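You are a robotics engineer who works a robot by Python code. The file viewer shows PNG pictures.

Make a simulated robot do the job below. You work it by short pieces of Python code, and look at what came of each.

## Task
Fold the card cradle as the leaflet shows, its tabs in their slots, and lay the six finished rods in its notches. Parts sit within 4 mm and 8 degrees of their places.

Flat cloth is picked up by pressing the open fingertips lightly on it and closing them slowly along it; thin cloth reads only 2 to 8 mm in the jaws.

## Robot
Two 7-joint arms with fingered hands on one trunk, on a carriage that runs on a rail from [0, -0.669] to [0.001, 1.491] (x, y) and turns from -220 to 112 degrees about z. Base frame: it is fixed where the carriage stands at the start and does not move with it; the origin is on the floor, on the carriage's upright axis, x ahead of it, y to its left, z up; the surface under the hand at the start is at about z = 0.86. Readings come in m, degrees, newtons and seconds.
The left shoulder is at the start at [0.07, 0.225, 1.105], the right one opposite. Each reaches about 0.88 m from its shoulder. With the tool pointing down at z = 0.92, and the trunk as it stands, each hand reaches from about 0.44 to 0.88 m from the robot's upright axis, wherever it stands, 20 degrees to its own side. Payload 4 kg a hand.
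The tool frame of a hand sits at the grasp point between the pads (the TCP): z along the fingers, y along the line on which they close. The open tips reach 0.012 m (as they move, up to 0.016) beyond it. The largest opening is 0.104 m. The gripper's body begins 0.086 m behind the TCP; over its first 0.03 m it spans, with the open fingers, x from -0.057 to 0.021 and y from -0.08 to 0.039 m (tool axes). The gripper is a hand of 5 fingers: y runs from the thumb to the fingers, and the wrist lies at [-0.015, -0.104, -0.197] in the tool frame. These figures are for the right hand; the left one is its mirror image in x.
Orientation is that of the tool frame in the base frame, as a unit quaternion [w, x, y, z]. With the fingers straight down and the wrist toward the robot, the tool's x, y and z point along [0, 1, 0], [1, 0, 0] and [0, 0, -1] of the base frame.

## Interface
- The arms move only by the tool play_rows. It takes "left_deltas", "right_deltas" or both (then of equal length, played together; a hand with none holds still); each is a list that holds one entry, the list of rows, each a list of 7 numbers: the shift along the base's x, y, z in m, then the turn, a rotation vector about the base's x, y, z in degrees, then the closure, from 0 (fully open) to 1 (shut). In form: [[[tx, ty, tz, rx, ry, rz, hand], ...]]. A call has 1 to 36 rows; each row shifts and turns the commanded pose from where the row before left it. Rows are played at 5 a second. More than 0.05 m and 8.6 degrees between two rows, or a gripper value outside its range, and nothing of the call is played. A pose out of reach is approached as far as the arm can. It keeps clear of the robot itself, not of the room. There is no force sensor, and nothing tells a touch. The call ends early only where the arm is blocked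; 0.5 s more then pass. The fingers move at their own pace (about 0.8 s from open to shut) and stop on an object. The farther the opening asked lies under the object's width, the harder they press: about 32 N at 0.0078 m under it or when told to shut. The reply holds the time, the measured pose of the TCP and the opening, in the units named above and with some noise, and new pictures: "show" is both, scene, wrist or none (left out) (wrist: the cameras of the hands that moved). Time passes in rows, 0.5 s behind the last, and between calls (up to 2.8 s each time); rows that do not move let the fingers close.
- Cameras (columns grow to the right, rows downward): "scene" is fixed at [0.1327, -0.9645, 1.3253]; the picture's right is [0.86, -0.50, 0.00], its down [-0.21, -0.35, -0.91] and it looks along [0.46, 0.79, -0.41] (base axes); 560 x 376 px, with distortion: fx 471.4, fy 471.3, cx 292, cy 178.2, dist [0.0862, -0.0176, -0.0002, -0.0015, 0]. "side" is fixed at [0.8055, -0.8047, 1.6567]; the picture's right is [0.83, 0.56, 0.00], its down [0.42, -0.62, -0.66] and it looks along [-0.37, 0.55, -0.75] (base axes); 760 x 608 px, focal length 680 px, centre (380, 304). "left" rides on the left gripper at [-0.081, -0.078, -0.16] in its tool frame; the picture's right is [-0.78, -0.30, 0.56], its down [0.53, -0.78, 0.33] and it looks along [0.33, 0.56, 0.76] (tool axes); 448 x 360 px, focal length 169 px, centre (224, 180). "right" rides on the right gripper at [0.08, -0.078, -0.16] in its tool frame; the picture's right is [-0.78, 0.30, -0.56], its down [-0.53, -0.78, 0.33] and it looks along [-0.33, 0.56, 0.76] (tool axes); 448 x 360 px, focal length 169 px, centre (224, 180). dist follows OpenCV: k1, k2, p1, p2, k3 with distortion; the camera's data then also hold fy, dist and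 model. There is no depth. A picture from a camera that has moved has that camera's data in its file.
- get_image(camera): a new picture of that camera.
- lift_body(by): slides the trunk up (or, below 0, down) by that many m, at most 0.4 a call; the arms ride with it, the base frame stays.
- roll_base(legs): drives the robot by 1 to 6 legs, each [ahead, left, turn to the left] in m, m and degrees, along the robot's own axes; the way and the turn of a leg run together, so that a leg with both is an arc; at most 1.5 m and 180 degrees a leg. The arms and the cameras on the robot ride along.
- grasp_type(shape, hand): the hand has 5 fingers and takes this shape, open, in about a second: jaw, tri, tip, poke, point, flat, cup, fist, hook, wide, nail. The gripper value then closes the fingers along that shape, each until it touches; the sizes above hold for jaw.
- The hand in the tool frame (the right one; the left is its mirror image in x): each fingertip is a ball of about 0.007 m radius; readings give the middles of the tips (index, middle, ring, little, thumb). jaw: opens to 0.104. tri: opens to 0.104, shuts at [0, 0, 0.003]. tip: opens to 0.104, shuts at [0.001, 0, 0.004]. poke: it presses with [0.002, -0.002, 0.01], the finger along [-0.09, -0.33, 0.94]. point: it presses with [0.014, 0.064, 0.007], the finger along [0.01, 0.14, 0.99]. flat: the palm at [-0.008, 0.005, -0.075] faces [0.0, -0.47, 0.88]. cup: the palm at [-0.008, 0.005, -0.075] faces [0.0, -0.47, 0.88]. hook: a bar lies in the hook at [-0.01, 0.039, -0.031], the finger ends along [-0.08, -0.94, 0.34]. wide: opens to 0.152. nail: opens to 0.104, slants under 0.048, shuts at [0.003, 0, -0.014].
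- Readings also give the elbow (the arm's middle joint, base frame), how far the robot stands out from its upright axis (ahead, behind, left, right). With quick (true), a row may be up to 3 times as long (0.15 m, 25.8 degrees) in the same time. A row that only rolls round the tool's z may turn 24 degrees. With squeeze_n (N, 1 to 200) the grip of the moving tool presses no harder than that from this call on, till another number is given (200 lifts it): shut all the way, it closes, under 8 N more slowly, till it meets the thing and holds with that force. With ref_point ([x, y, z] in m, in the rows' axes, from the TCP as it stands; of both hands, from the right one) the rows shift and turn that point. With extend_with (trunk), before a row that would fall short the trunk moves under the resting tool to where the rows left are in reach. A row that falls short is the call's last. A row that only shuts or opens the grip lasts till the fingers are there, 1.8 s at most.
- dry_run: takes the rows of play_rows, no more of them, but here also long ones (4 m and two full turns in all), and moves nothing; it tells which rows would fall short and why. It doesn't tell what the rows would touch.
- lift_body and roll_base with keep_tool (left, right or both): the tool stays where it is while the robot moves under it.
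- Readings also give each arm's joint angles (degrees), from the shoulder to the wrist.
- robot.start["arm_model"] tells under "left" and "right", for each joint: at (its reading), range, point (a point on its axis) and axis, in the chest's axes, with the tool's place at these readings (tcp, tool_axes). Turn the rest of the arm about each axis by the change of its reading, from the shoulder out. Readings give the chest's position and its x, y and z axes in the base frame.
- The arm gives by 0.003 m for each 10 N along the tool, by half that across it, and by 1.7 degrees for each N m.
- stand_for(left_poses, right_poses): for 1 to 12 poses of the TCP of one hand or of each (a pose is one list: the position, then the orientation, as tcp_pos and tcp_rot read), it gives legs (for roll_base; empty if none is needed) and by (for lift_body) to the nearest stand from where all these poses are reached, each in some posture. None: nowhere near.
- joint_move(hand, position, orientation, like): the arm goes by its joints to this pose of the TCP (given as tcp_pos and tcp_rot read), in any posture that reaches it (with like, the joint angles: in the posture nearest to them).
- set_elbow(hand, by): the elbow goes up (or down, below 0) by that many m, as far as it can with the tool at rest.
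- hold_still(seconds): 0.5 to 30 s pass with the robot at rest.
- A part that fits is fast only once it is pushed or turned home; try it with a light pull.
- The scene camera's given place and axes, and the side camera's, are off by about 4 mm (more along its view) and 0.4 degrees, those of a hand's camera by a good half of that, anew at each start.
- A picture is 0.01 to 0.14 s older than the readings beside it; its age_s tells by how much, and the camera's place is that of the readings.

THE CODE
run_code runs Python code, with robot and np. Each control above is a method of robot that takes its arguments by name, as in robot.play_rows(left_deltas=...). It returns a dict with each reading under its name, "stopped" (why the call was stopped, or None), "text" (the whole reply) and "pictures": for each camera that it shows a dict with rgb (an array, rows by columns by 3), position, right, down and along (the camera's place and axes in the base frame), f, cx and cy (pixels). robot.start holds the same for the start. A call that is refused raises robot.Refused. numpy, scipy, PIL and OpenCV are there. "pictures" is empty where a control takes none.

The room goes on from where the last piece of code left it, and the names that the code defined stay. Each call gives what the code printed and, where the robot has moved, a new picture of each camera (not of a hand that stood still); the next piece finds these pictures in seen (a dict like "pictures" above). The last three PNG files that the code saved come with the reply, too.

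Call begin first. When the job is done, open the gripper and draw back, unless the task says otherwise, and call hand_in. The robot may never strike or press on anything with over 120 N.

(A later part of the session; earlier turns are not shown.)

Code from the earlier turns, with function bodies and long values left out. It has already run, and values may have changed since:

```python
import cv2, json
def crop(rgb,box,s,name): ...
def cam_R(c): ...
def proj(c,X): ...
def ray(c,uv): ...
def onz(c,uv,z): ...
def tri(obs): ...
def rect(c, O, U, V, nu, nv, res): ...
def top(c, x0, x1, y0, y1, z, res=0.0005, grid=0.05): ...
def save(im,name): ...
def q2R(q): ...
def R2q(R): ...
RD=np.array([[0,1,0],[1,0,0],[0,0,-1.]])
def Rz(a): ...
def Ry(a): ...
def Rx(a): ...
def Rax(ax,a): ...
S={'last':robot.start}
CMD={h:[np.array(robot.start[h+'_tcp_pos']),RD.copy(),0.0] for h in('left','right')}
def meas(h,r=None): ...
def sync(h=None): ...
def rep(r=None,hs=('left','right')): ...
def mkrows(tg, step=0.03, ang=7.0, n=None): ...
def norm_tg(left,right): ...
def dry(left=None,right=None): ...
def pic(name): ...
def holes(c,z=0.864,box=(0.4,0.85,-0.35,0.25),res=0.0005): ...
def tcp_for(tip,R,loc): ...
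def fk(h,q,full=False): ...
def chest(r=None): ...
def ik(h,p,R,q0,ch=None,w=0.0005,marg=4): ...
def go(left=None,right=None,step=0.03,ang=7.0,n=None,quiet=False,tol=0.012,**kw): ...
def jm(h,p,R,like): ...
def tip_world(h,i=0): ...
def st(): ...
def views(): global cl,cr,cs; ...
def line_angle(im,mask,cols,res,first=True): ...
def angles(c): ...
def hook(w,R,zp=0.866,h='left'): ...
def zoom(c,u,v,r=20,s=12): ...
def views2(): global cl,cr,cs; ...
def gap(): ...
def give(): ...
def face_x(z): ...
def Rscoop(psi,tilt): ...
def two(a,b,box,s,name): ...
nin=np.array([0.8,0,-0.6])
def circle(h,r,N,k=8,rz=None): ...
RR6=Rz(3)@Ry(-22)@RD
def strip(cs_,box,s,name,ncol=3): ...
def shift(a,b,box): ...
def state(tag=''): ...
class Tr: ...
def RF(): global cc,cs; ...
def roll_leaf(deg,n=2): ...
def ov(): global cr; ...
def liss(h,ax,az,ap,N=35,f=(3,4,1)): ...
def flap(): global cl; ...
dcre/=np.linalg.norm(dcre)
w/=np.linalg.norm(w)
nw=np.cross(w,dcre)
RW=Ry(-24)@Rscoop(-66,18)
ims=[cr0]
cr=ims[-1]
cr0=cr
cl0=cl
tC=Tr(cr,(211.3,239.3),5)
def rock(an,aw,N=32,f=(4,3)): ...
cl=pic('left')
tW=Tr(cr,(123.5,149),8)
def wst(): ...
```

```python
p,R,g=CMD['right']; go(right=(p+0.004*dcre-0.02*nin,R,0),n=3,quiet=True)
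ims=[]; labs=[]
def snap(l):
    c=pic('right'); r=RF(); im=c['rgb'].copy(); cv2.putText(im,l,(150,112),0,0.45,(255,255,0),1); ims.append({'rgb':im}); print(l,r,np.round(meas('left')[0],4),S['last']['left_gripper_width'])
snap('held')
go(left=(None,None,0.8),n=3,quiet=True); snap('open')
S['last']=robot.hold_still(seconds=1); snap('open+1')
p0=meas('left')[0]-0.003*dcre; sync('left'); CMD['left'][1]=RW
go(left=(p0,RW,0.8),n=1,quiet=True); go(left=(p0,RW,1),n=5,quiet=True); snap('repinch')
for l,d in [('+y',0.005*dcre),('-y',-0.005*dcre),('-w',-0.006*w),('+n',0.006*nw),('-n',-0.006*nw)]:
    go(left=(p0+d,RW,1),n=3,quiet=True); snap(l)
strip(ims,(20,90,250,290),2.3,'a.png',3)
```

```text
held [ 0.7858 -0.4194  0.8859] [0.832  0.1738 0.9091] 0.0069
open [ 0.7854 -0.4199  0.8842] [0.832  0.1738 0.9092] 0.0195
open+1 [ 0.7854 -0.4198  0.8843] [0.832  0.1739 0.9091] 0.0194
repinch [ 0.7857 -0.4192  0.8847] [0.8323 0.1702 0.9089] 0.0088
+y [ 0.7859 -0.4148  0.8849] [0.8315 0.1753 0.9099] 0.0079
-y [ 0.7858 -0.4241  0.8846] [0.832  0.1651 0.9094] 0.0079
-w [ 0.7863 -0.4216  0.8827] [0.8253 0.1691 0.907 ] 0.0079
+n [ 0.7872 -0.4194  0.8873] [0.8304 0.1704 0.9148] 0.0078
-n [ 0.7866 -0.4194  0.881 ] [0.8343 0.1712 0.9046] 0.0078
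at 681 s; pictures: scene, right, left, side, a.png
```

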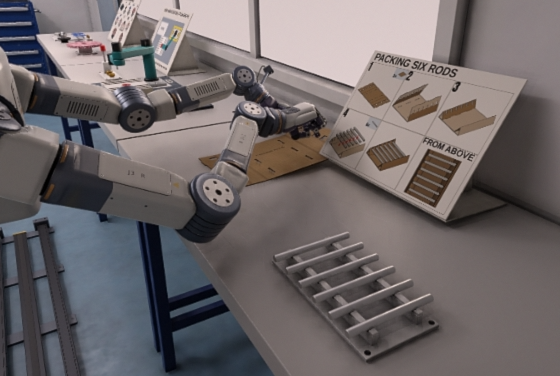

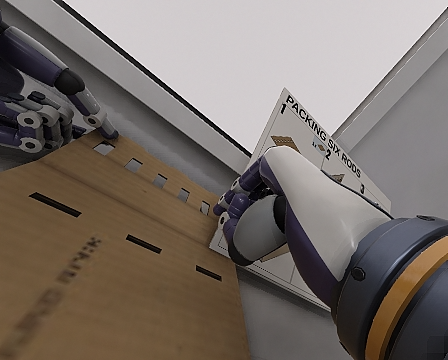

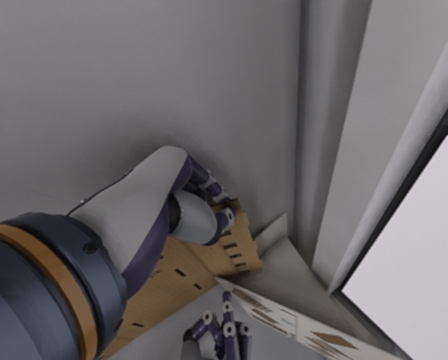

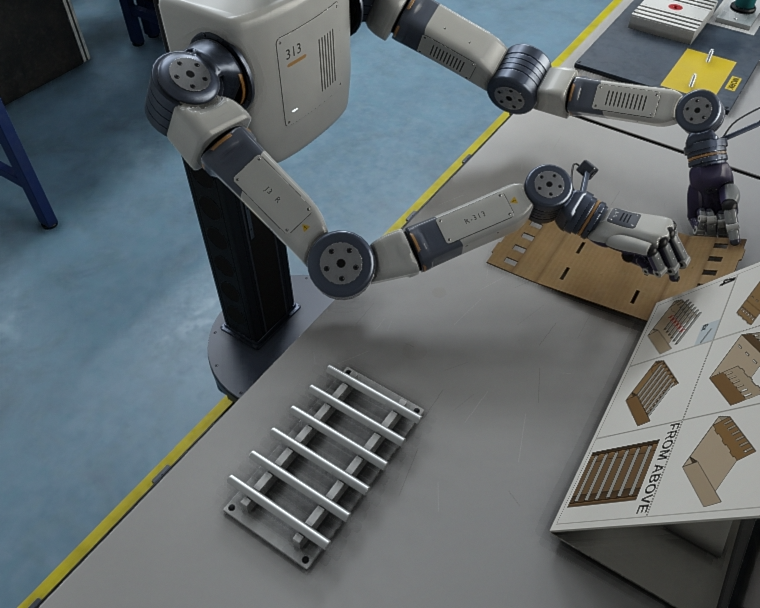

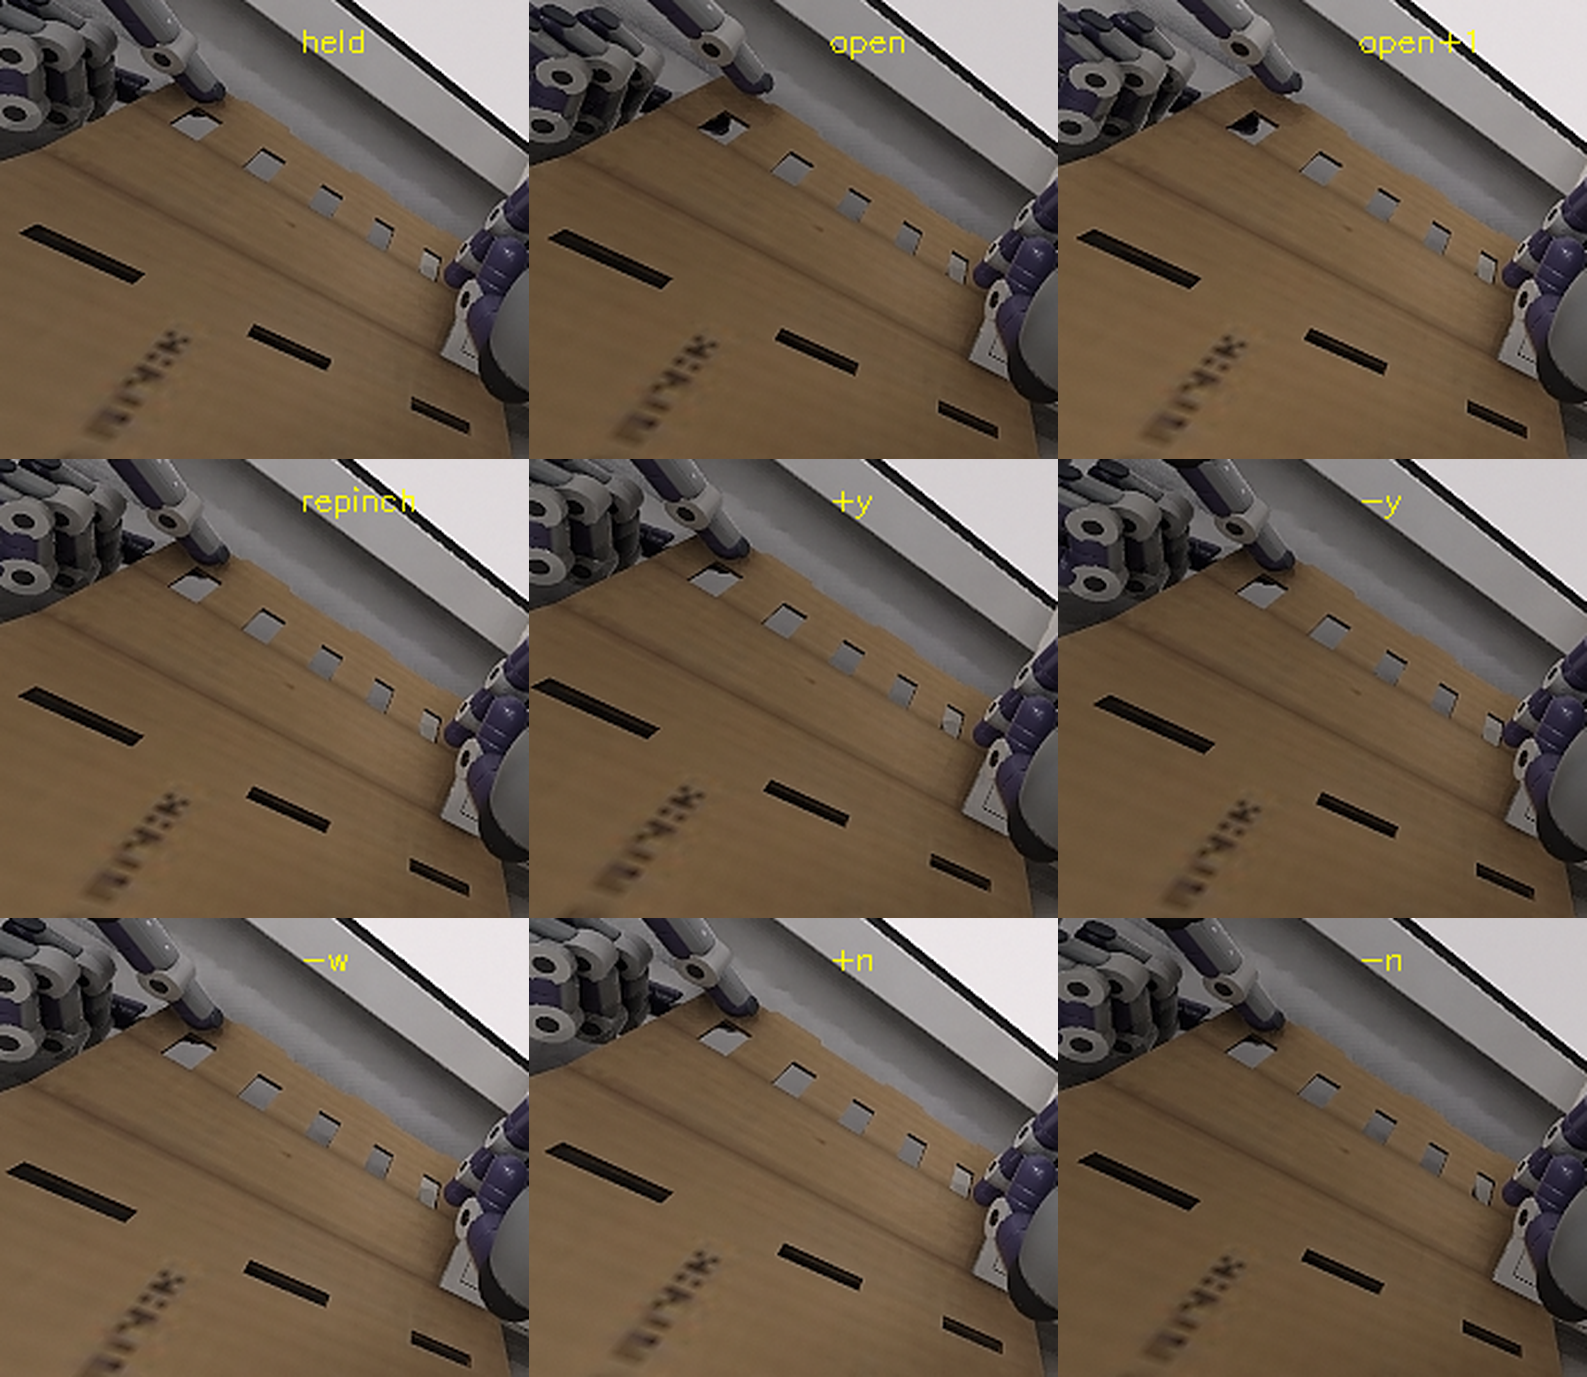

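```python
go(left=(p0,RW,1),n=2,quiet=True)
p,R,g=CMD['right']; go(right=[(p+[-0.05,0,0.05],R,0),([0.62,-0.25,1.02],RR6,0)],step=0.03,quiet=True)
S['last']=robot.grasp_type(shape='jaw',hand='right')
RG=Rz(90)@RD
for q0 in ([70,20,-60,80,40,-60,30],[40,60,-30,110,80,-60,0],S['last']['right_joint angles']):
    print(ik('right',[0.50,-0.367,0.90],RG,q0), ik('right',[0.50,-0.367,0.90],Rz(90)@Ry(-15)@RD,q0))
dry(right=[([0.52,-0.37,0.99],RG,0.6),([0.50,-0.367,0.89],RG,0.6)])
go(right=([0.52,-0.37,0.99],RG,0.7))
cr=pic('right'); cs=pic('side'); cc=pic('scene')
crop(cr['rgb'],(0,0,448,360),3,'a.png'); crop(cs['rgb'],(210,350,440,590),5,'b.png'); crop(cc['rgb'],(260,220,450,370),6,'c.png')
```

```text
(array([ 50.7,  62. , -34.9,  86.2, 106.8, -96.3, -69.7]), np.float64(0.0), np.float64(0.0), array([ 0.211, -0.52 ,  1.009])) (array([ 43.8,  60.5, -27. ,  78.8, 117.1, -96.8, -76.5]), np.float64(0.0), np.float64(0.0), array([ 0.203, -0.517,  0.99 ]))
(array([ 47.3,  59.2, -28.2,  86.2, 103.4, -99.6, -68.8]), np.float64(0.0), np.float64(0.0), array([ 0.215, -0.513,  0.993])) (array([ 42.7,  59.4, -24.5,  78.8, 115.7, -98. , -75.9]), np.float64(0.0), np.float64(0.0), array([ 0.204, -0.514,  0.984]))
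(array([  45.4,   57.2,  -24.2,   86.2,  101.2, -101.9,  -68.3]), np.float64(0.0), np.float64(0.0), array([ 0.218, -0.507,  0.983])) (array([ 42.1,  58.7, -23. ,  78.8, 114.8, -98.7, -75.5]), np.float64(0.0), np.float64(0.0), array([ 0.205, -0.512,  0.98 ]))
every row is in reach
right fingertips at the last pose, as now bent (base frame): [[0.494, -0.31, 0.888], [0.511, -0.313, 0.887], [0.527, -0.315, 0.889], [0.543, -0.316, 0.908], [0.5, -0.426, 0.888]]
right p [ 0.5193 -0.3706  0.9913] err mm [-0.7 -0.6  1.3] rot err [ 0.5 -0.1 -0.1] w 0.0325 q [65.0, 57.4, -35.1, 79.3, 107.0, -107.0, -64.5] elb [0.2513, -0.5033, 1.0412]
t 688.9 stopped None chest [-0.0013, -0.0005, 1.1042]
at 689 s; pictures: scene, right, left, side, a.png, b.png, c.png
```

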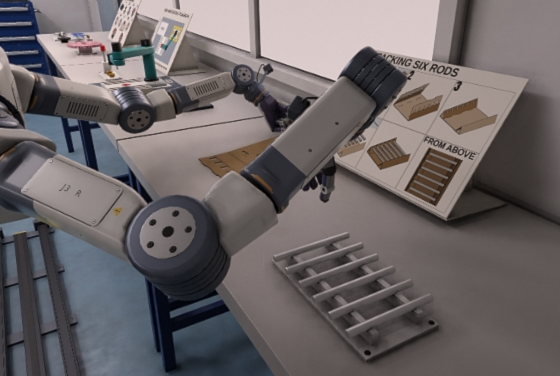

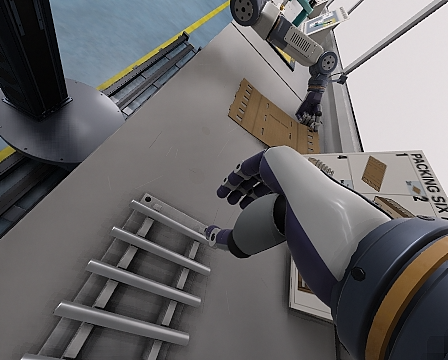

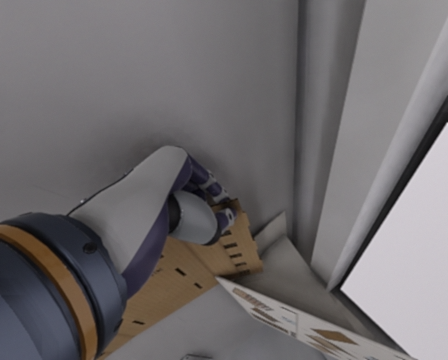

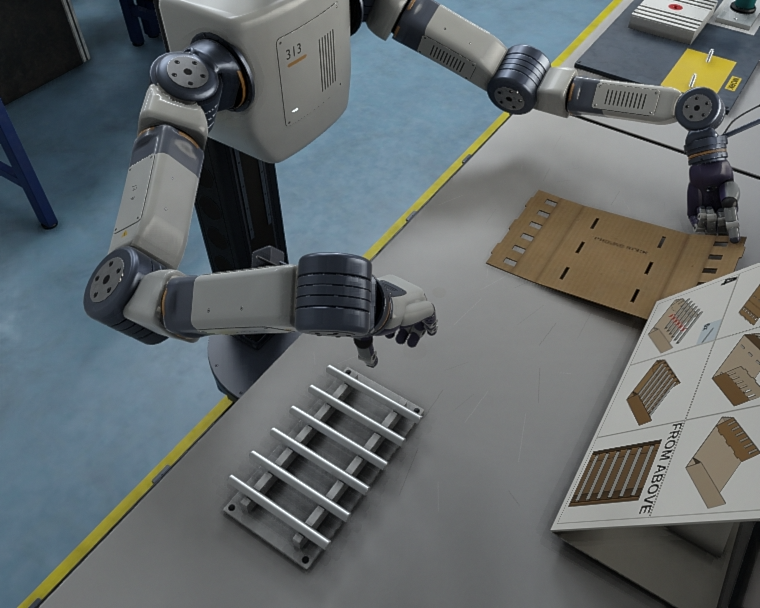

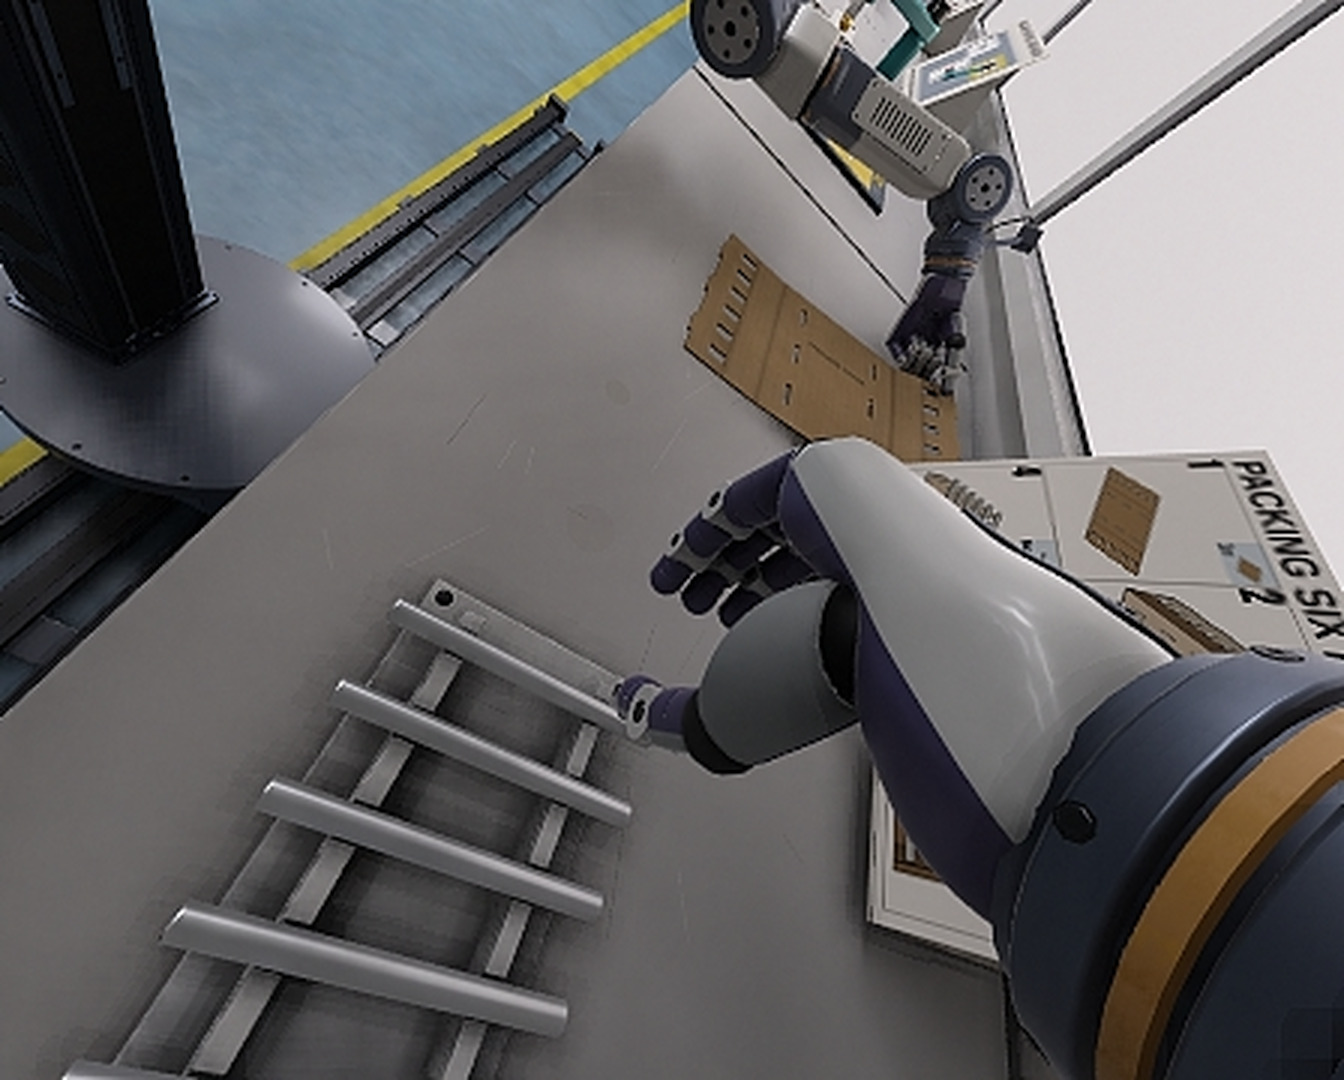

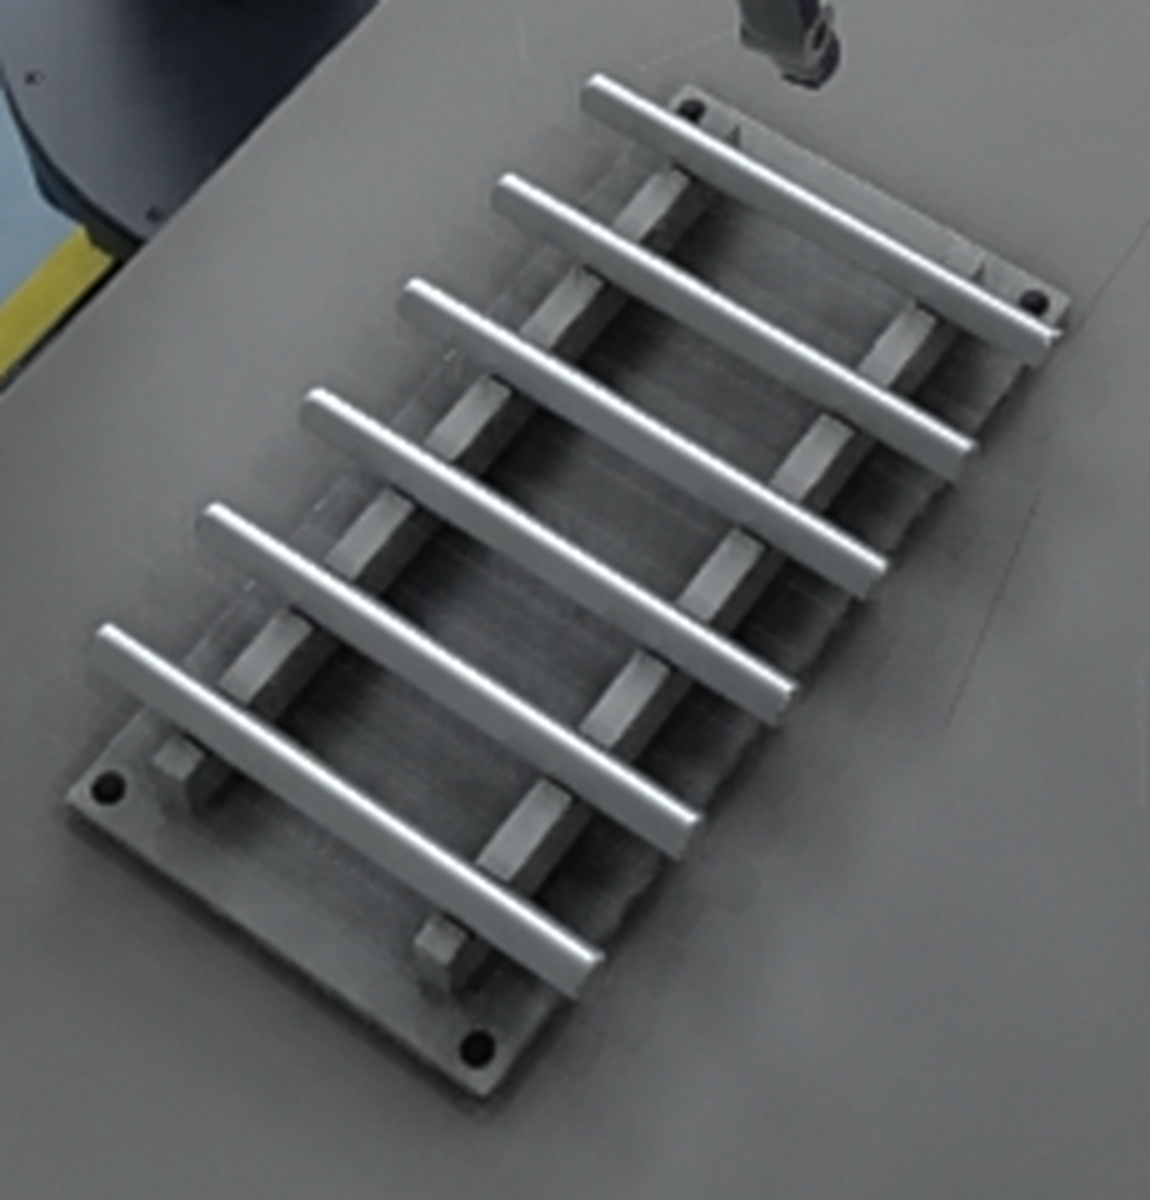

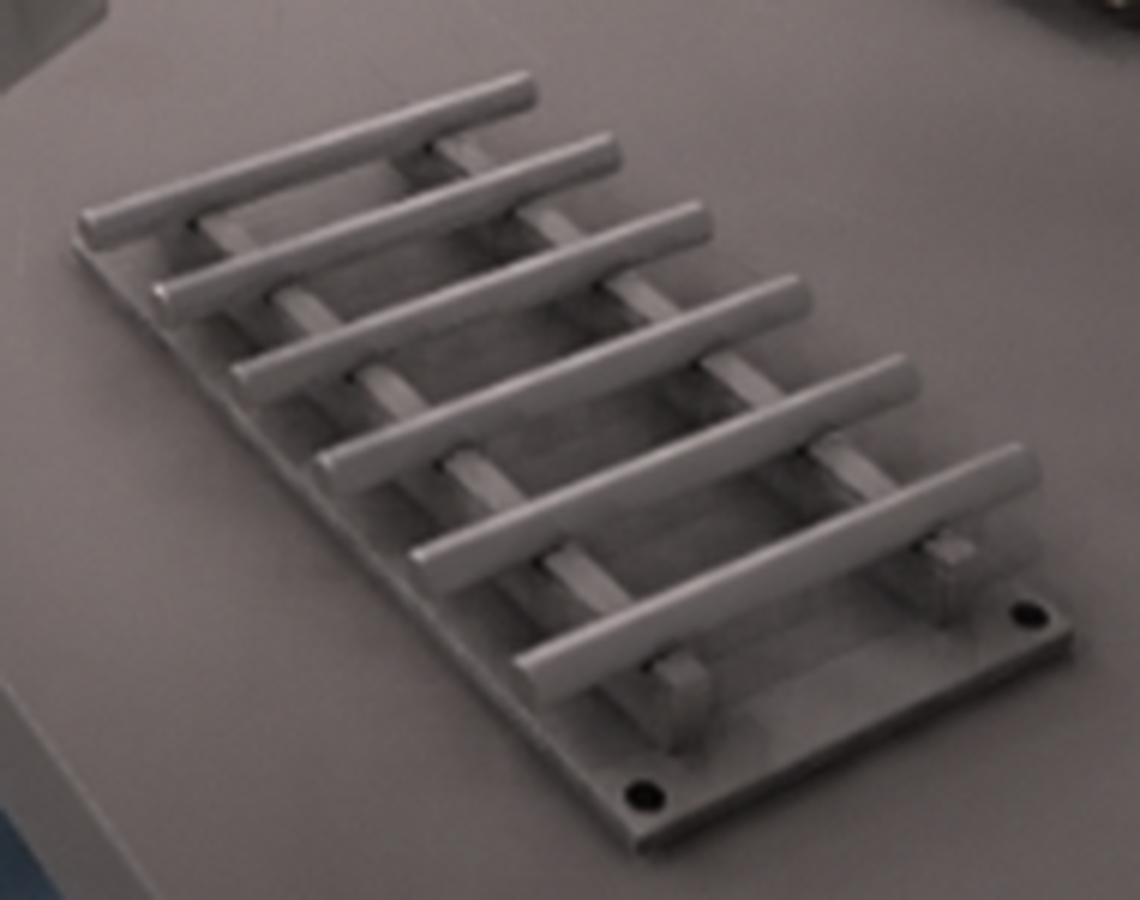

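```python
import inspect
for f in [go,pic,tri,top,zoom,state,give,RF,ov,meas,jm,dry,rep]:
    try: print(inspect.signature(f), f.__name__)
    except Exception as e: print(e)
sn=[(328.4,368.6),(310.6,388.8),(291.6,409.8),(272.4,431.8),(251.6,454.8),(231,479)]
sf=[(420,419),(402.5,442.5),(385,466),(366.5,491),(347.3,517),(327.6,545)]
cn=[(274.6,258.3),(287.2,270.7),(300.6,284.3),(314.8,299),(330.7,315.5),(348,333.6)]
cf=[(348.3,234.8),(362.3,245),(377.3,256.4),(393.8,269),(412,282),(432,297.5)]
cs=pic('side');cc=pic('scene');cr=pic('right')
for i in range(6):
    a,ra=tri([(cs,sn[i]),(cc,cn[i])]); b,rb=tri([(cs,sf[i]),(cc,cf[i])])
    print(i,np.round(a,4),np.round(ra,4),np.round(b,4),np.round(rb,4),np.round(np.linalg.norm(a-b),4))
rn={0:(131.5,203.5),1:(113,231),2:(89.5,265.5),3:(57.5,309)}
rf={1:(210,271.5),2:(200.5,302),3:(188.5,339.5)}
for i in rn:
    a,ra=tri([(cs,sn[i]),(cc,cn[i]),(cr,rn[i])]); print('n',i,np.round(a,4),np.round(ra,4))
for i in rf:
    a,ra=tri([(cs,sf[i]),(cc,cf[i]),(cr,rf[i])]); print('f',i,np.round(a,4),np.round(ra,4))
from PIL import Image
Image.fromarray(cs['rgb']).resize((1140,912),Image.LANCZOS).save('a.png')
Image.fromarray(cc['rgb']).resize((1120,752),Image.LANCZOS).save('b.png')
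Image.fromarray(cr['rgb']).resize((1120,900),Image.LANCZOS).save('c.png')
```

```text
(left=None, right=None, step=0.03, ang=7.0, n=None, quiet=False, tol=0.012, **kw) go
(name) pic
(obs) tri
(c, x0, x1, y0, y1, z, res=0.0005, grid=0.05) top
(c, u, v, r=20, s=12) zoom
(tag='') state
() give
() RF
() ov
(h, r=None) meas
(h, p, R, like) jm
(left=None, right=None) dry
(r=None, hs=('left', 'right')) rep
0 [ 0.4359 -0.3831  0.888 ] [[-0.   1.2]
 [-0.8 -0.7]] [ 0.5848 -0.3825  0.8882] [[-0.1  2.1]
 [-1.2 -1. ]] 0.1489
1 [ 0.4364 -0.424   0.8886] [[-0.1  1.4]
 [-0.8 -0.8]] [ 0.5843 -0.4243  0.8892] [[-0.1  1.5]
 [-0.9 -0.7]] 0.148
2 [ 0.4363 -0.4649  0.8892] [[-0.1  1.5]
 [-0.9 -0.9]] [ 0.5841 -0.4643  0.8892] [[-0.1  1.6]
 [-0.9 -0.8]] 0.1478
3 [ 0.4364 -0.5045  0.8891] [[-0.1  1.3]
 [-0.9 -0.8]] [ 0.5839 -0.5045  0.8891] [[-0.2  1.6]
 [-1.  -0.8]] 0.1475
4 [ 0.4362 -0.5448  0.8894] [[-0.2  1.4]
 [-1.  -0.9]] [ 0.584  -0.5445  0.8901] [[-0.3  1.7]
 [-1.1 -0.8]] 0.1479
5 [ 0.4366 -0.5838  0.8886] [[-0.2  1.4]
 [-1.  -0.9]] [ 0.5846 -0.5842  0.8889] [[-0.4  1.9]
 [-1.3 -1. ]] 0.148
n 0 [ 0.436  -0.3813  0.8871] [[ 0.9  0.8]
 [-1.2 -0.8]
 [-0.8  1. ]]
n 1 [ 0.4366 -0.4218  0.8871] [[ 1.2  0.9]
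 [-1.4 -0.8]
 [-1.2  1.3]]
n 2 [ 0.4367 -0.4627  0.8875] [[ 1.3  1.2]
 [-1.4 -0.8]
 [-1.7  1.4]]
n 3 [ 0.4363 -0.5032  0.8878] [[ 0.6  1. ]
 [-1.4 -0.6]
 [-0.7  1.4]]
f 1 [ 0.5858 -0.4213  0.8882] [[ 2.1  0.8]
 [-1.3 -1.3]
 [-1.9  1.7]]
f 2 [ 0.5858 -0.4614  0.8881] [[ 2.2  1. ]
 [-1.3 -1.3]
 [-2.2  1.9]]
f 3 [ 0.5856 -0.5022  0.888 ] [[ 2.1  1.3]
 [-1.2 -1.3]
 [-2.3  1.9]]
at 689 s; pictures: a.png, b.png, c.png
```

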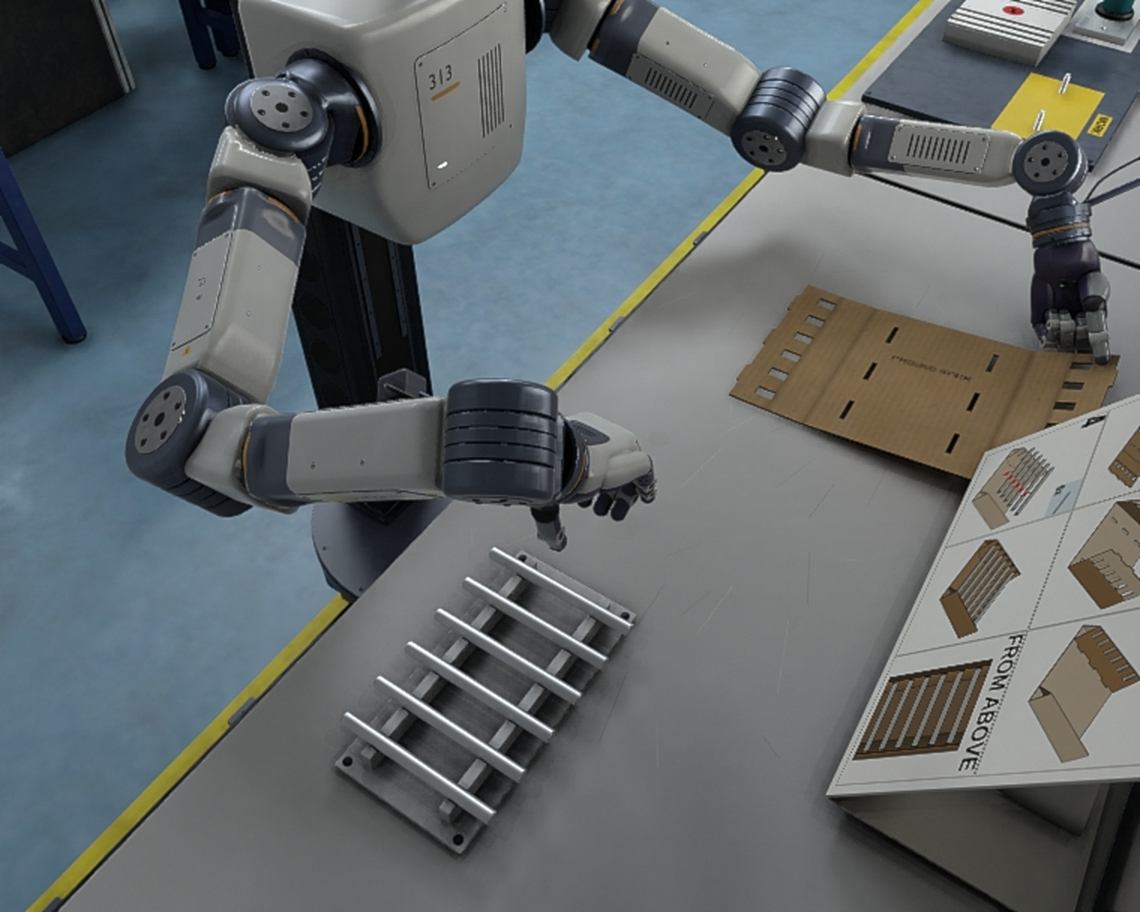

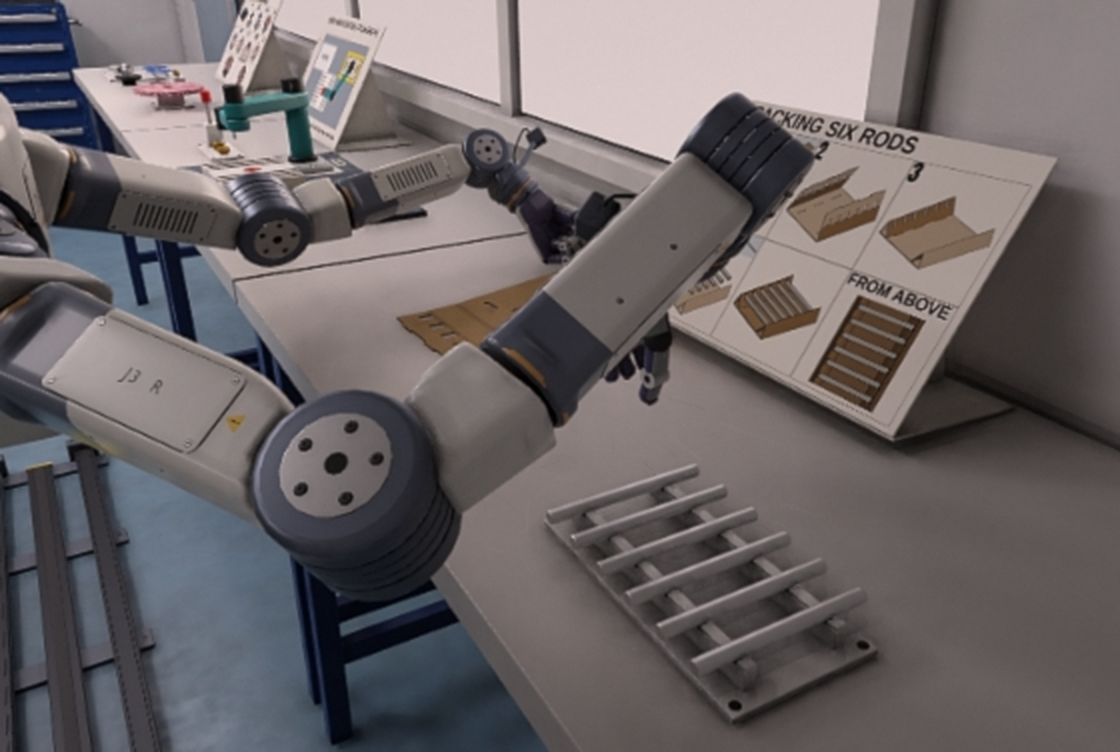

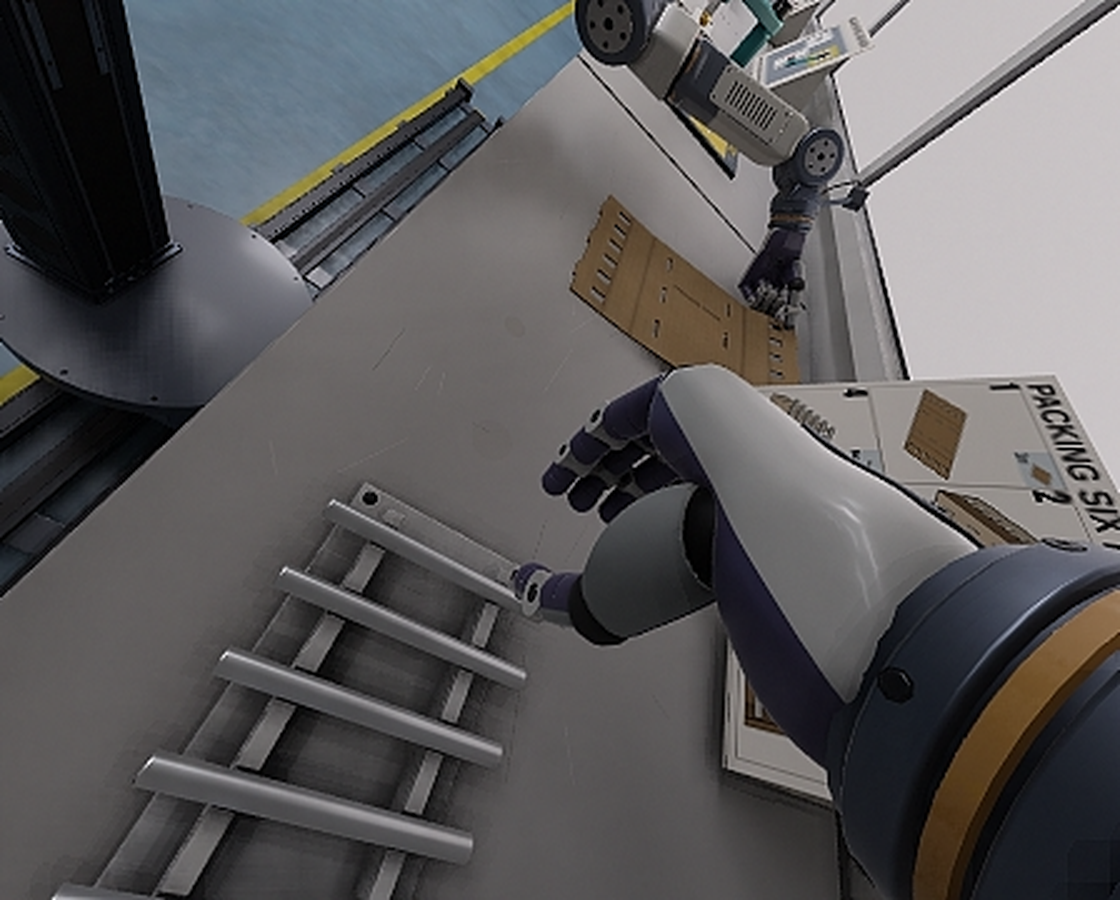

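```python
print(CMD['right'])
r=go(right=(np.array([0.507,-0.381,0.915]),RG,0.75),step=0.02)
cs=pic('side');cc=pic('scene');cr=pic('right')
print(st() if False else '')
Image.fromarray(cr['rgb']).resize((1120,900),Image.LANCZOS).save('c.png')
crop(cs['rgb'],(280,280,480,460),5,'a.png')
crop(cc['rgb'],(240,170,420,310),6,'b.png')
for i in range(5): print(np.round(tip_world('right',i),4))
```

```text
[array([ 0.52, -0.37,  0.99]), array([[-1.00000000e+00,  2.22044605e-16,  0.00000000e+00],
       [ 2.22044605e-16,  1.00000000e+00,  0.00000000e+00],
       [ 0.00000000e+00,  0.00000000e+00, -1.00000000e+00]]), 0.7]
right p [ 0.5063 -0.3819  0.9154] err mm [-0.7 -0.9  0.4] rot err [ 0.2 -0.  -0.2] w 0.0249 q [53.5, 62.2, -35.5, 82.9, 107.6, -98.4, -71.3] elb [0.213, -0.5214, 1.0193]
t 690.2 stopped None chest [0.0, 0.0008, 1.1063]

[ 0.5006 -0.3669  0.9137]
[ 0.5179 -0.364   0.9121]
[ 0.5336 -0.3621  0.9161]
[ 0.5499 -0.3607  0.9276]
[ 0.5057 -0.3942  0.9157]
at 690 s; pictures: scene, right, side, c.png, a.png, b.png
```

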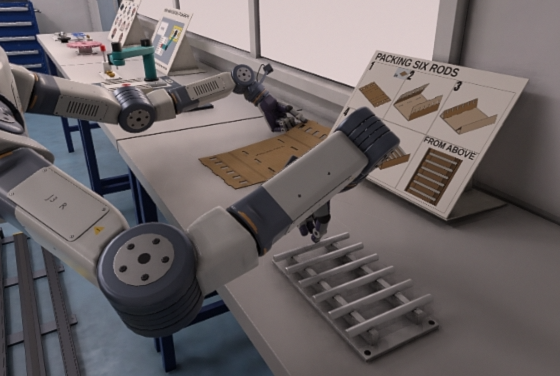

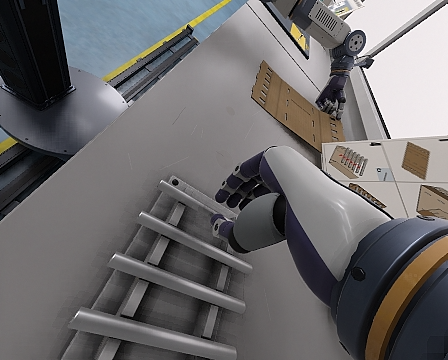

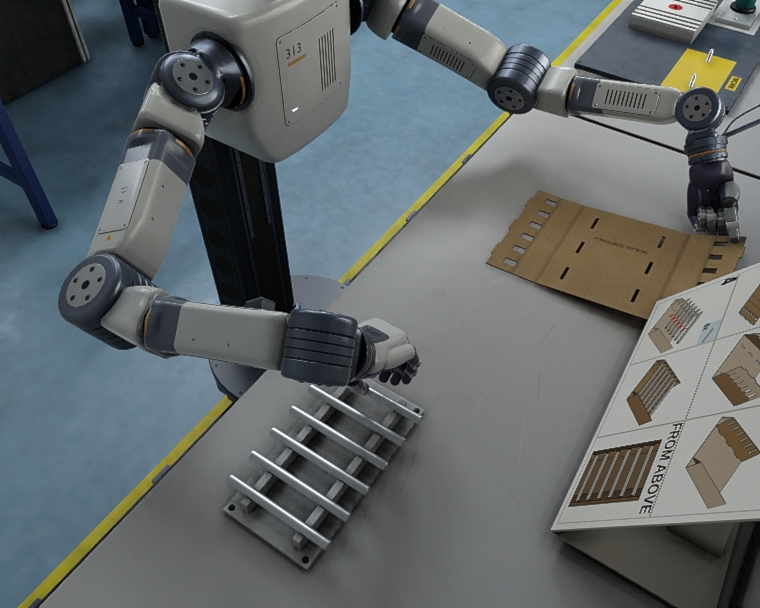

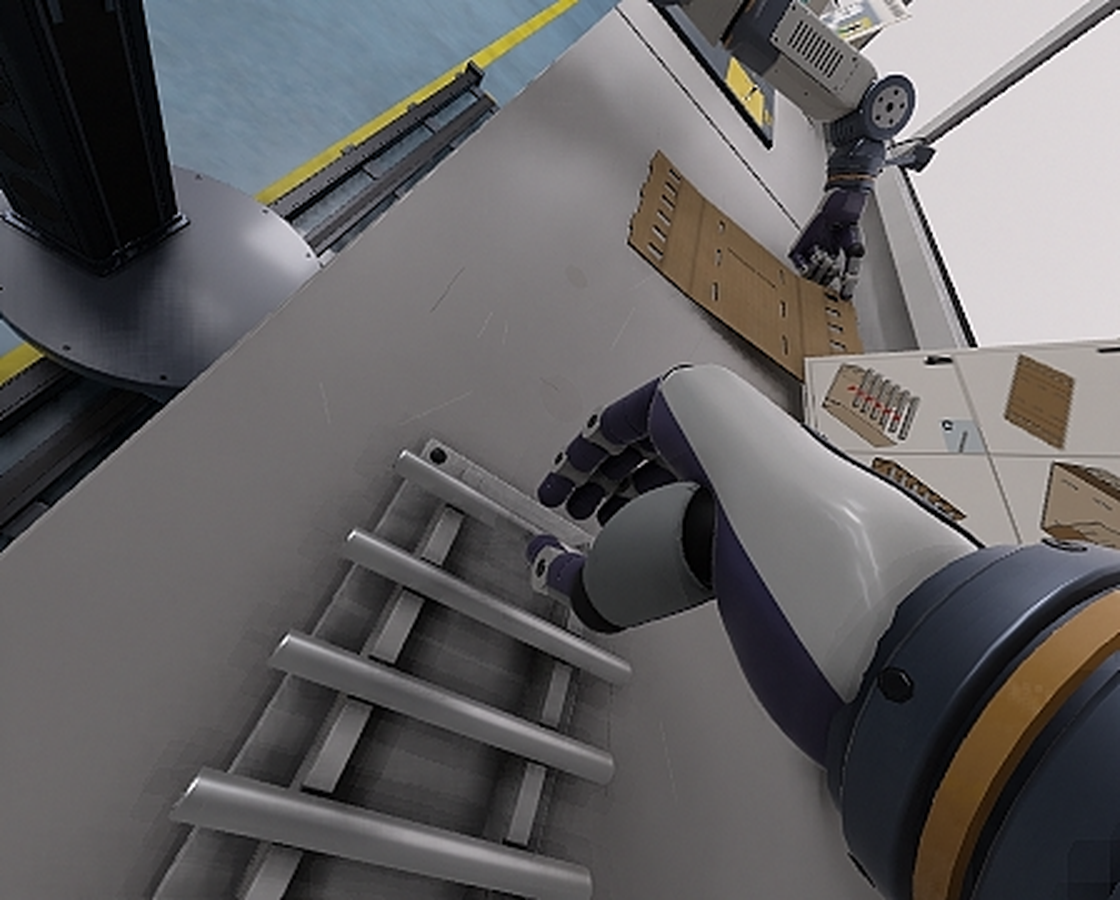

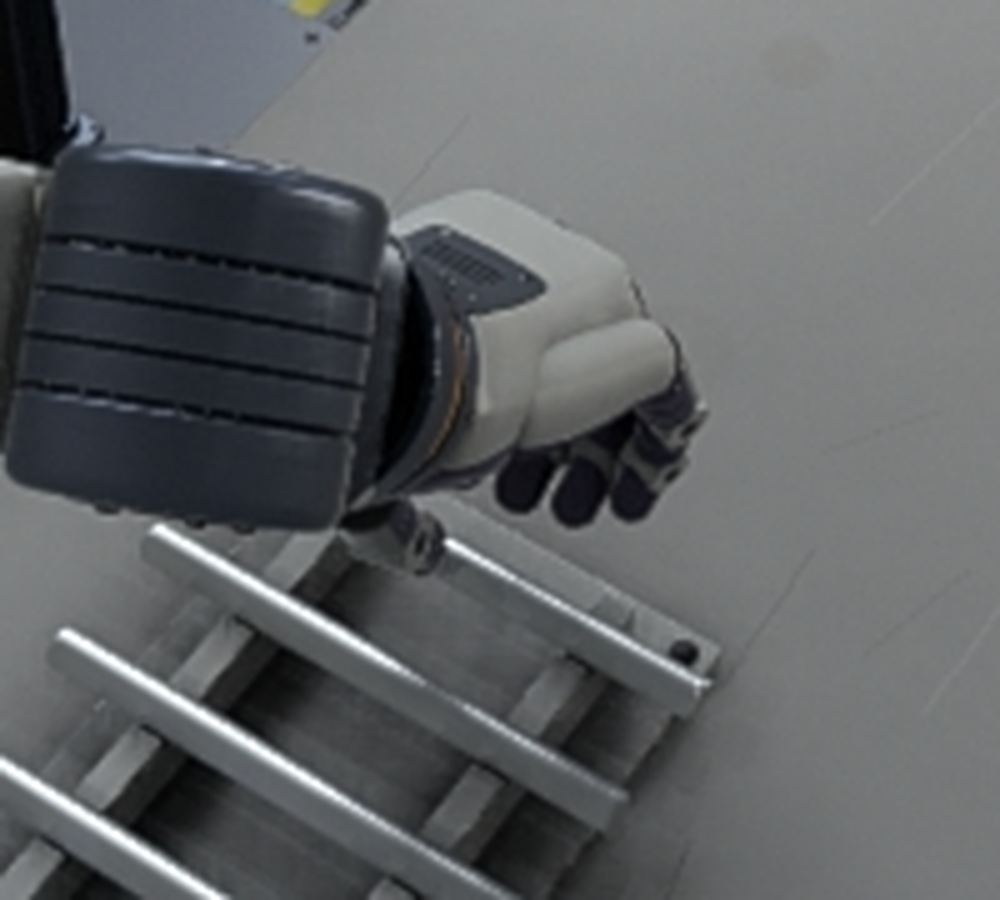

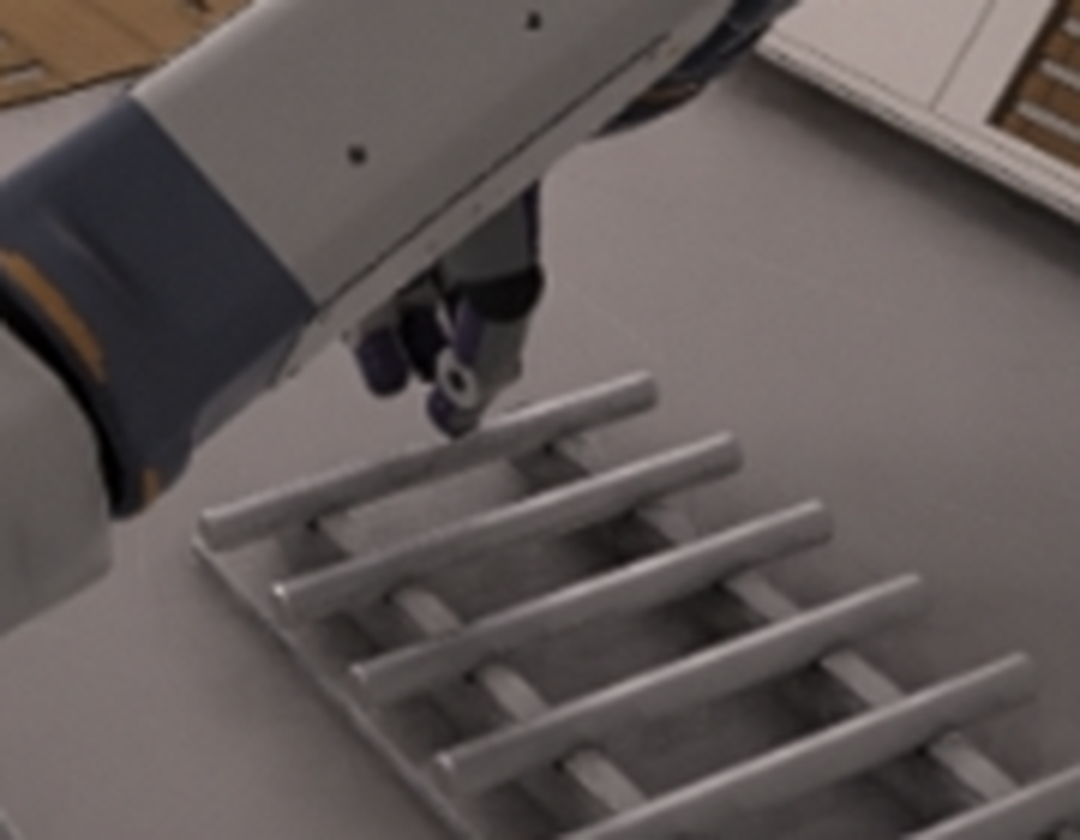

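```python
for uv in [(160.8,184.8),(140.8,217.2),(112.4,260),(75.2,318.8),(251.5,268),(244,307),(234.5,355)]:
    print(np.round(onz(cr,uv,0.887),4))
r=go(right=(np.array([0.507,-0.382,0.8885]),RG,0.75),step=0.01)
r=go(right=(np.array([0.507,-0.382,0.8885]),RG,1.0),n=1)
for i in range(5): print(np.round(tip_world('right',i),4))
cr=pic('right');cs=pic('side');cc=pic('scene')
crop(cr['rgb'],(130,130,330,300),5,'c.png')
crop(cs['rgb'],(280,300,480,480),5,'a.png')
crop(cc['rgb'],(240,170,420,310),6,'b.png')
```

```text
[ 0.437  -0.3794  0.887 ]
[ 0.4374 -0.42    0.887 ]
[ 0.4364 -0.4615  0.887 ]
[ 0.4364 -0.5024  0.887 ]
[ 0.5899 -0.4164  0.887 ]
[ 0.5897 -0.4594  0.887 ]
[ 0.5891 -0.5011  0.887 ]
right p [ 0.5071 -0.3832  0.8897] err mm [ 0.1 -1.2  1.2] rot err [ 0.2 -0.  -0.2] w 0.0276 q [50.4, 62.1, -35.7, 82.6, 106.7, -96.0, -73.6] elb [0.2126, -0.5191, 1.0114]
t 691.4 stopped None chest [-0.0001, 0.0007, 1.1063]
right p [ 0.5071 -0.3833  0.8894] err mm [ 0.1 -1.3  0.9] rot err [ 0.3 -0.1  0. ] w 0.0056 q [50.3, 62.1, -35.7, 82.6, 106.7, -95.9, -73.7] elb [0.2126, -0.5191, 1.0114]
t 693.1 stopped None chest [0.0, 0.0007, 1.1063]
[ 0.4977 -0.3756  0.8881]
[ 0.5171 -0.3797  0.8885]
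[ 0.5342 -0.3772  0.8922]
[ 0.55   -0.3742  0.9023]
[ 0.5058 -0.3767  0.8934]
at 693 s; pictures: scene, right, side, c.png, a.png, b.png
```

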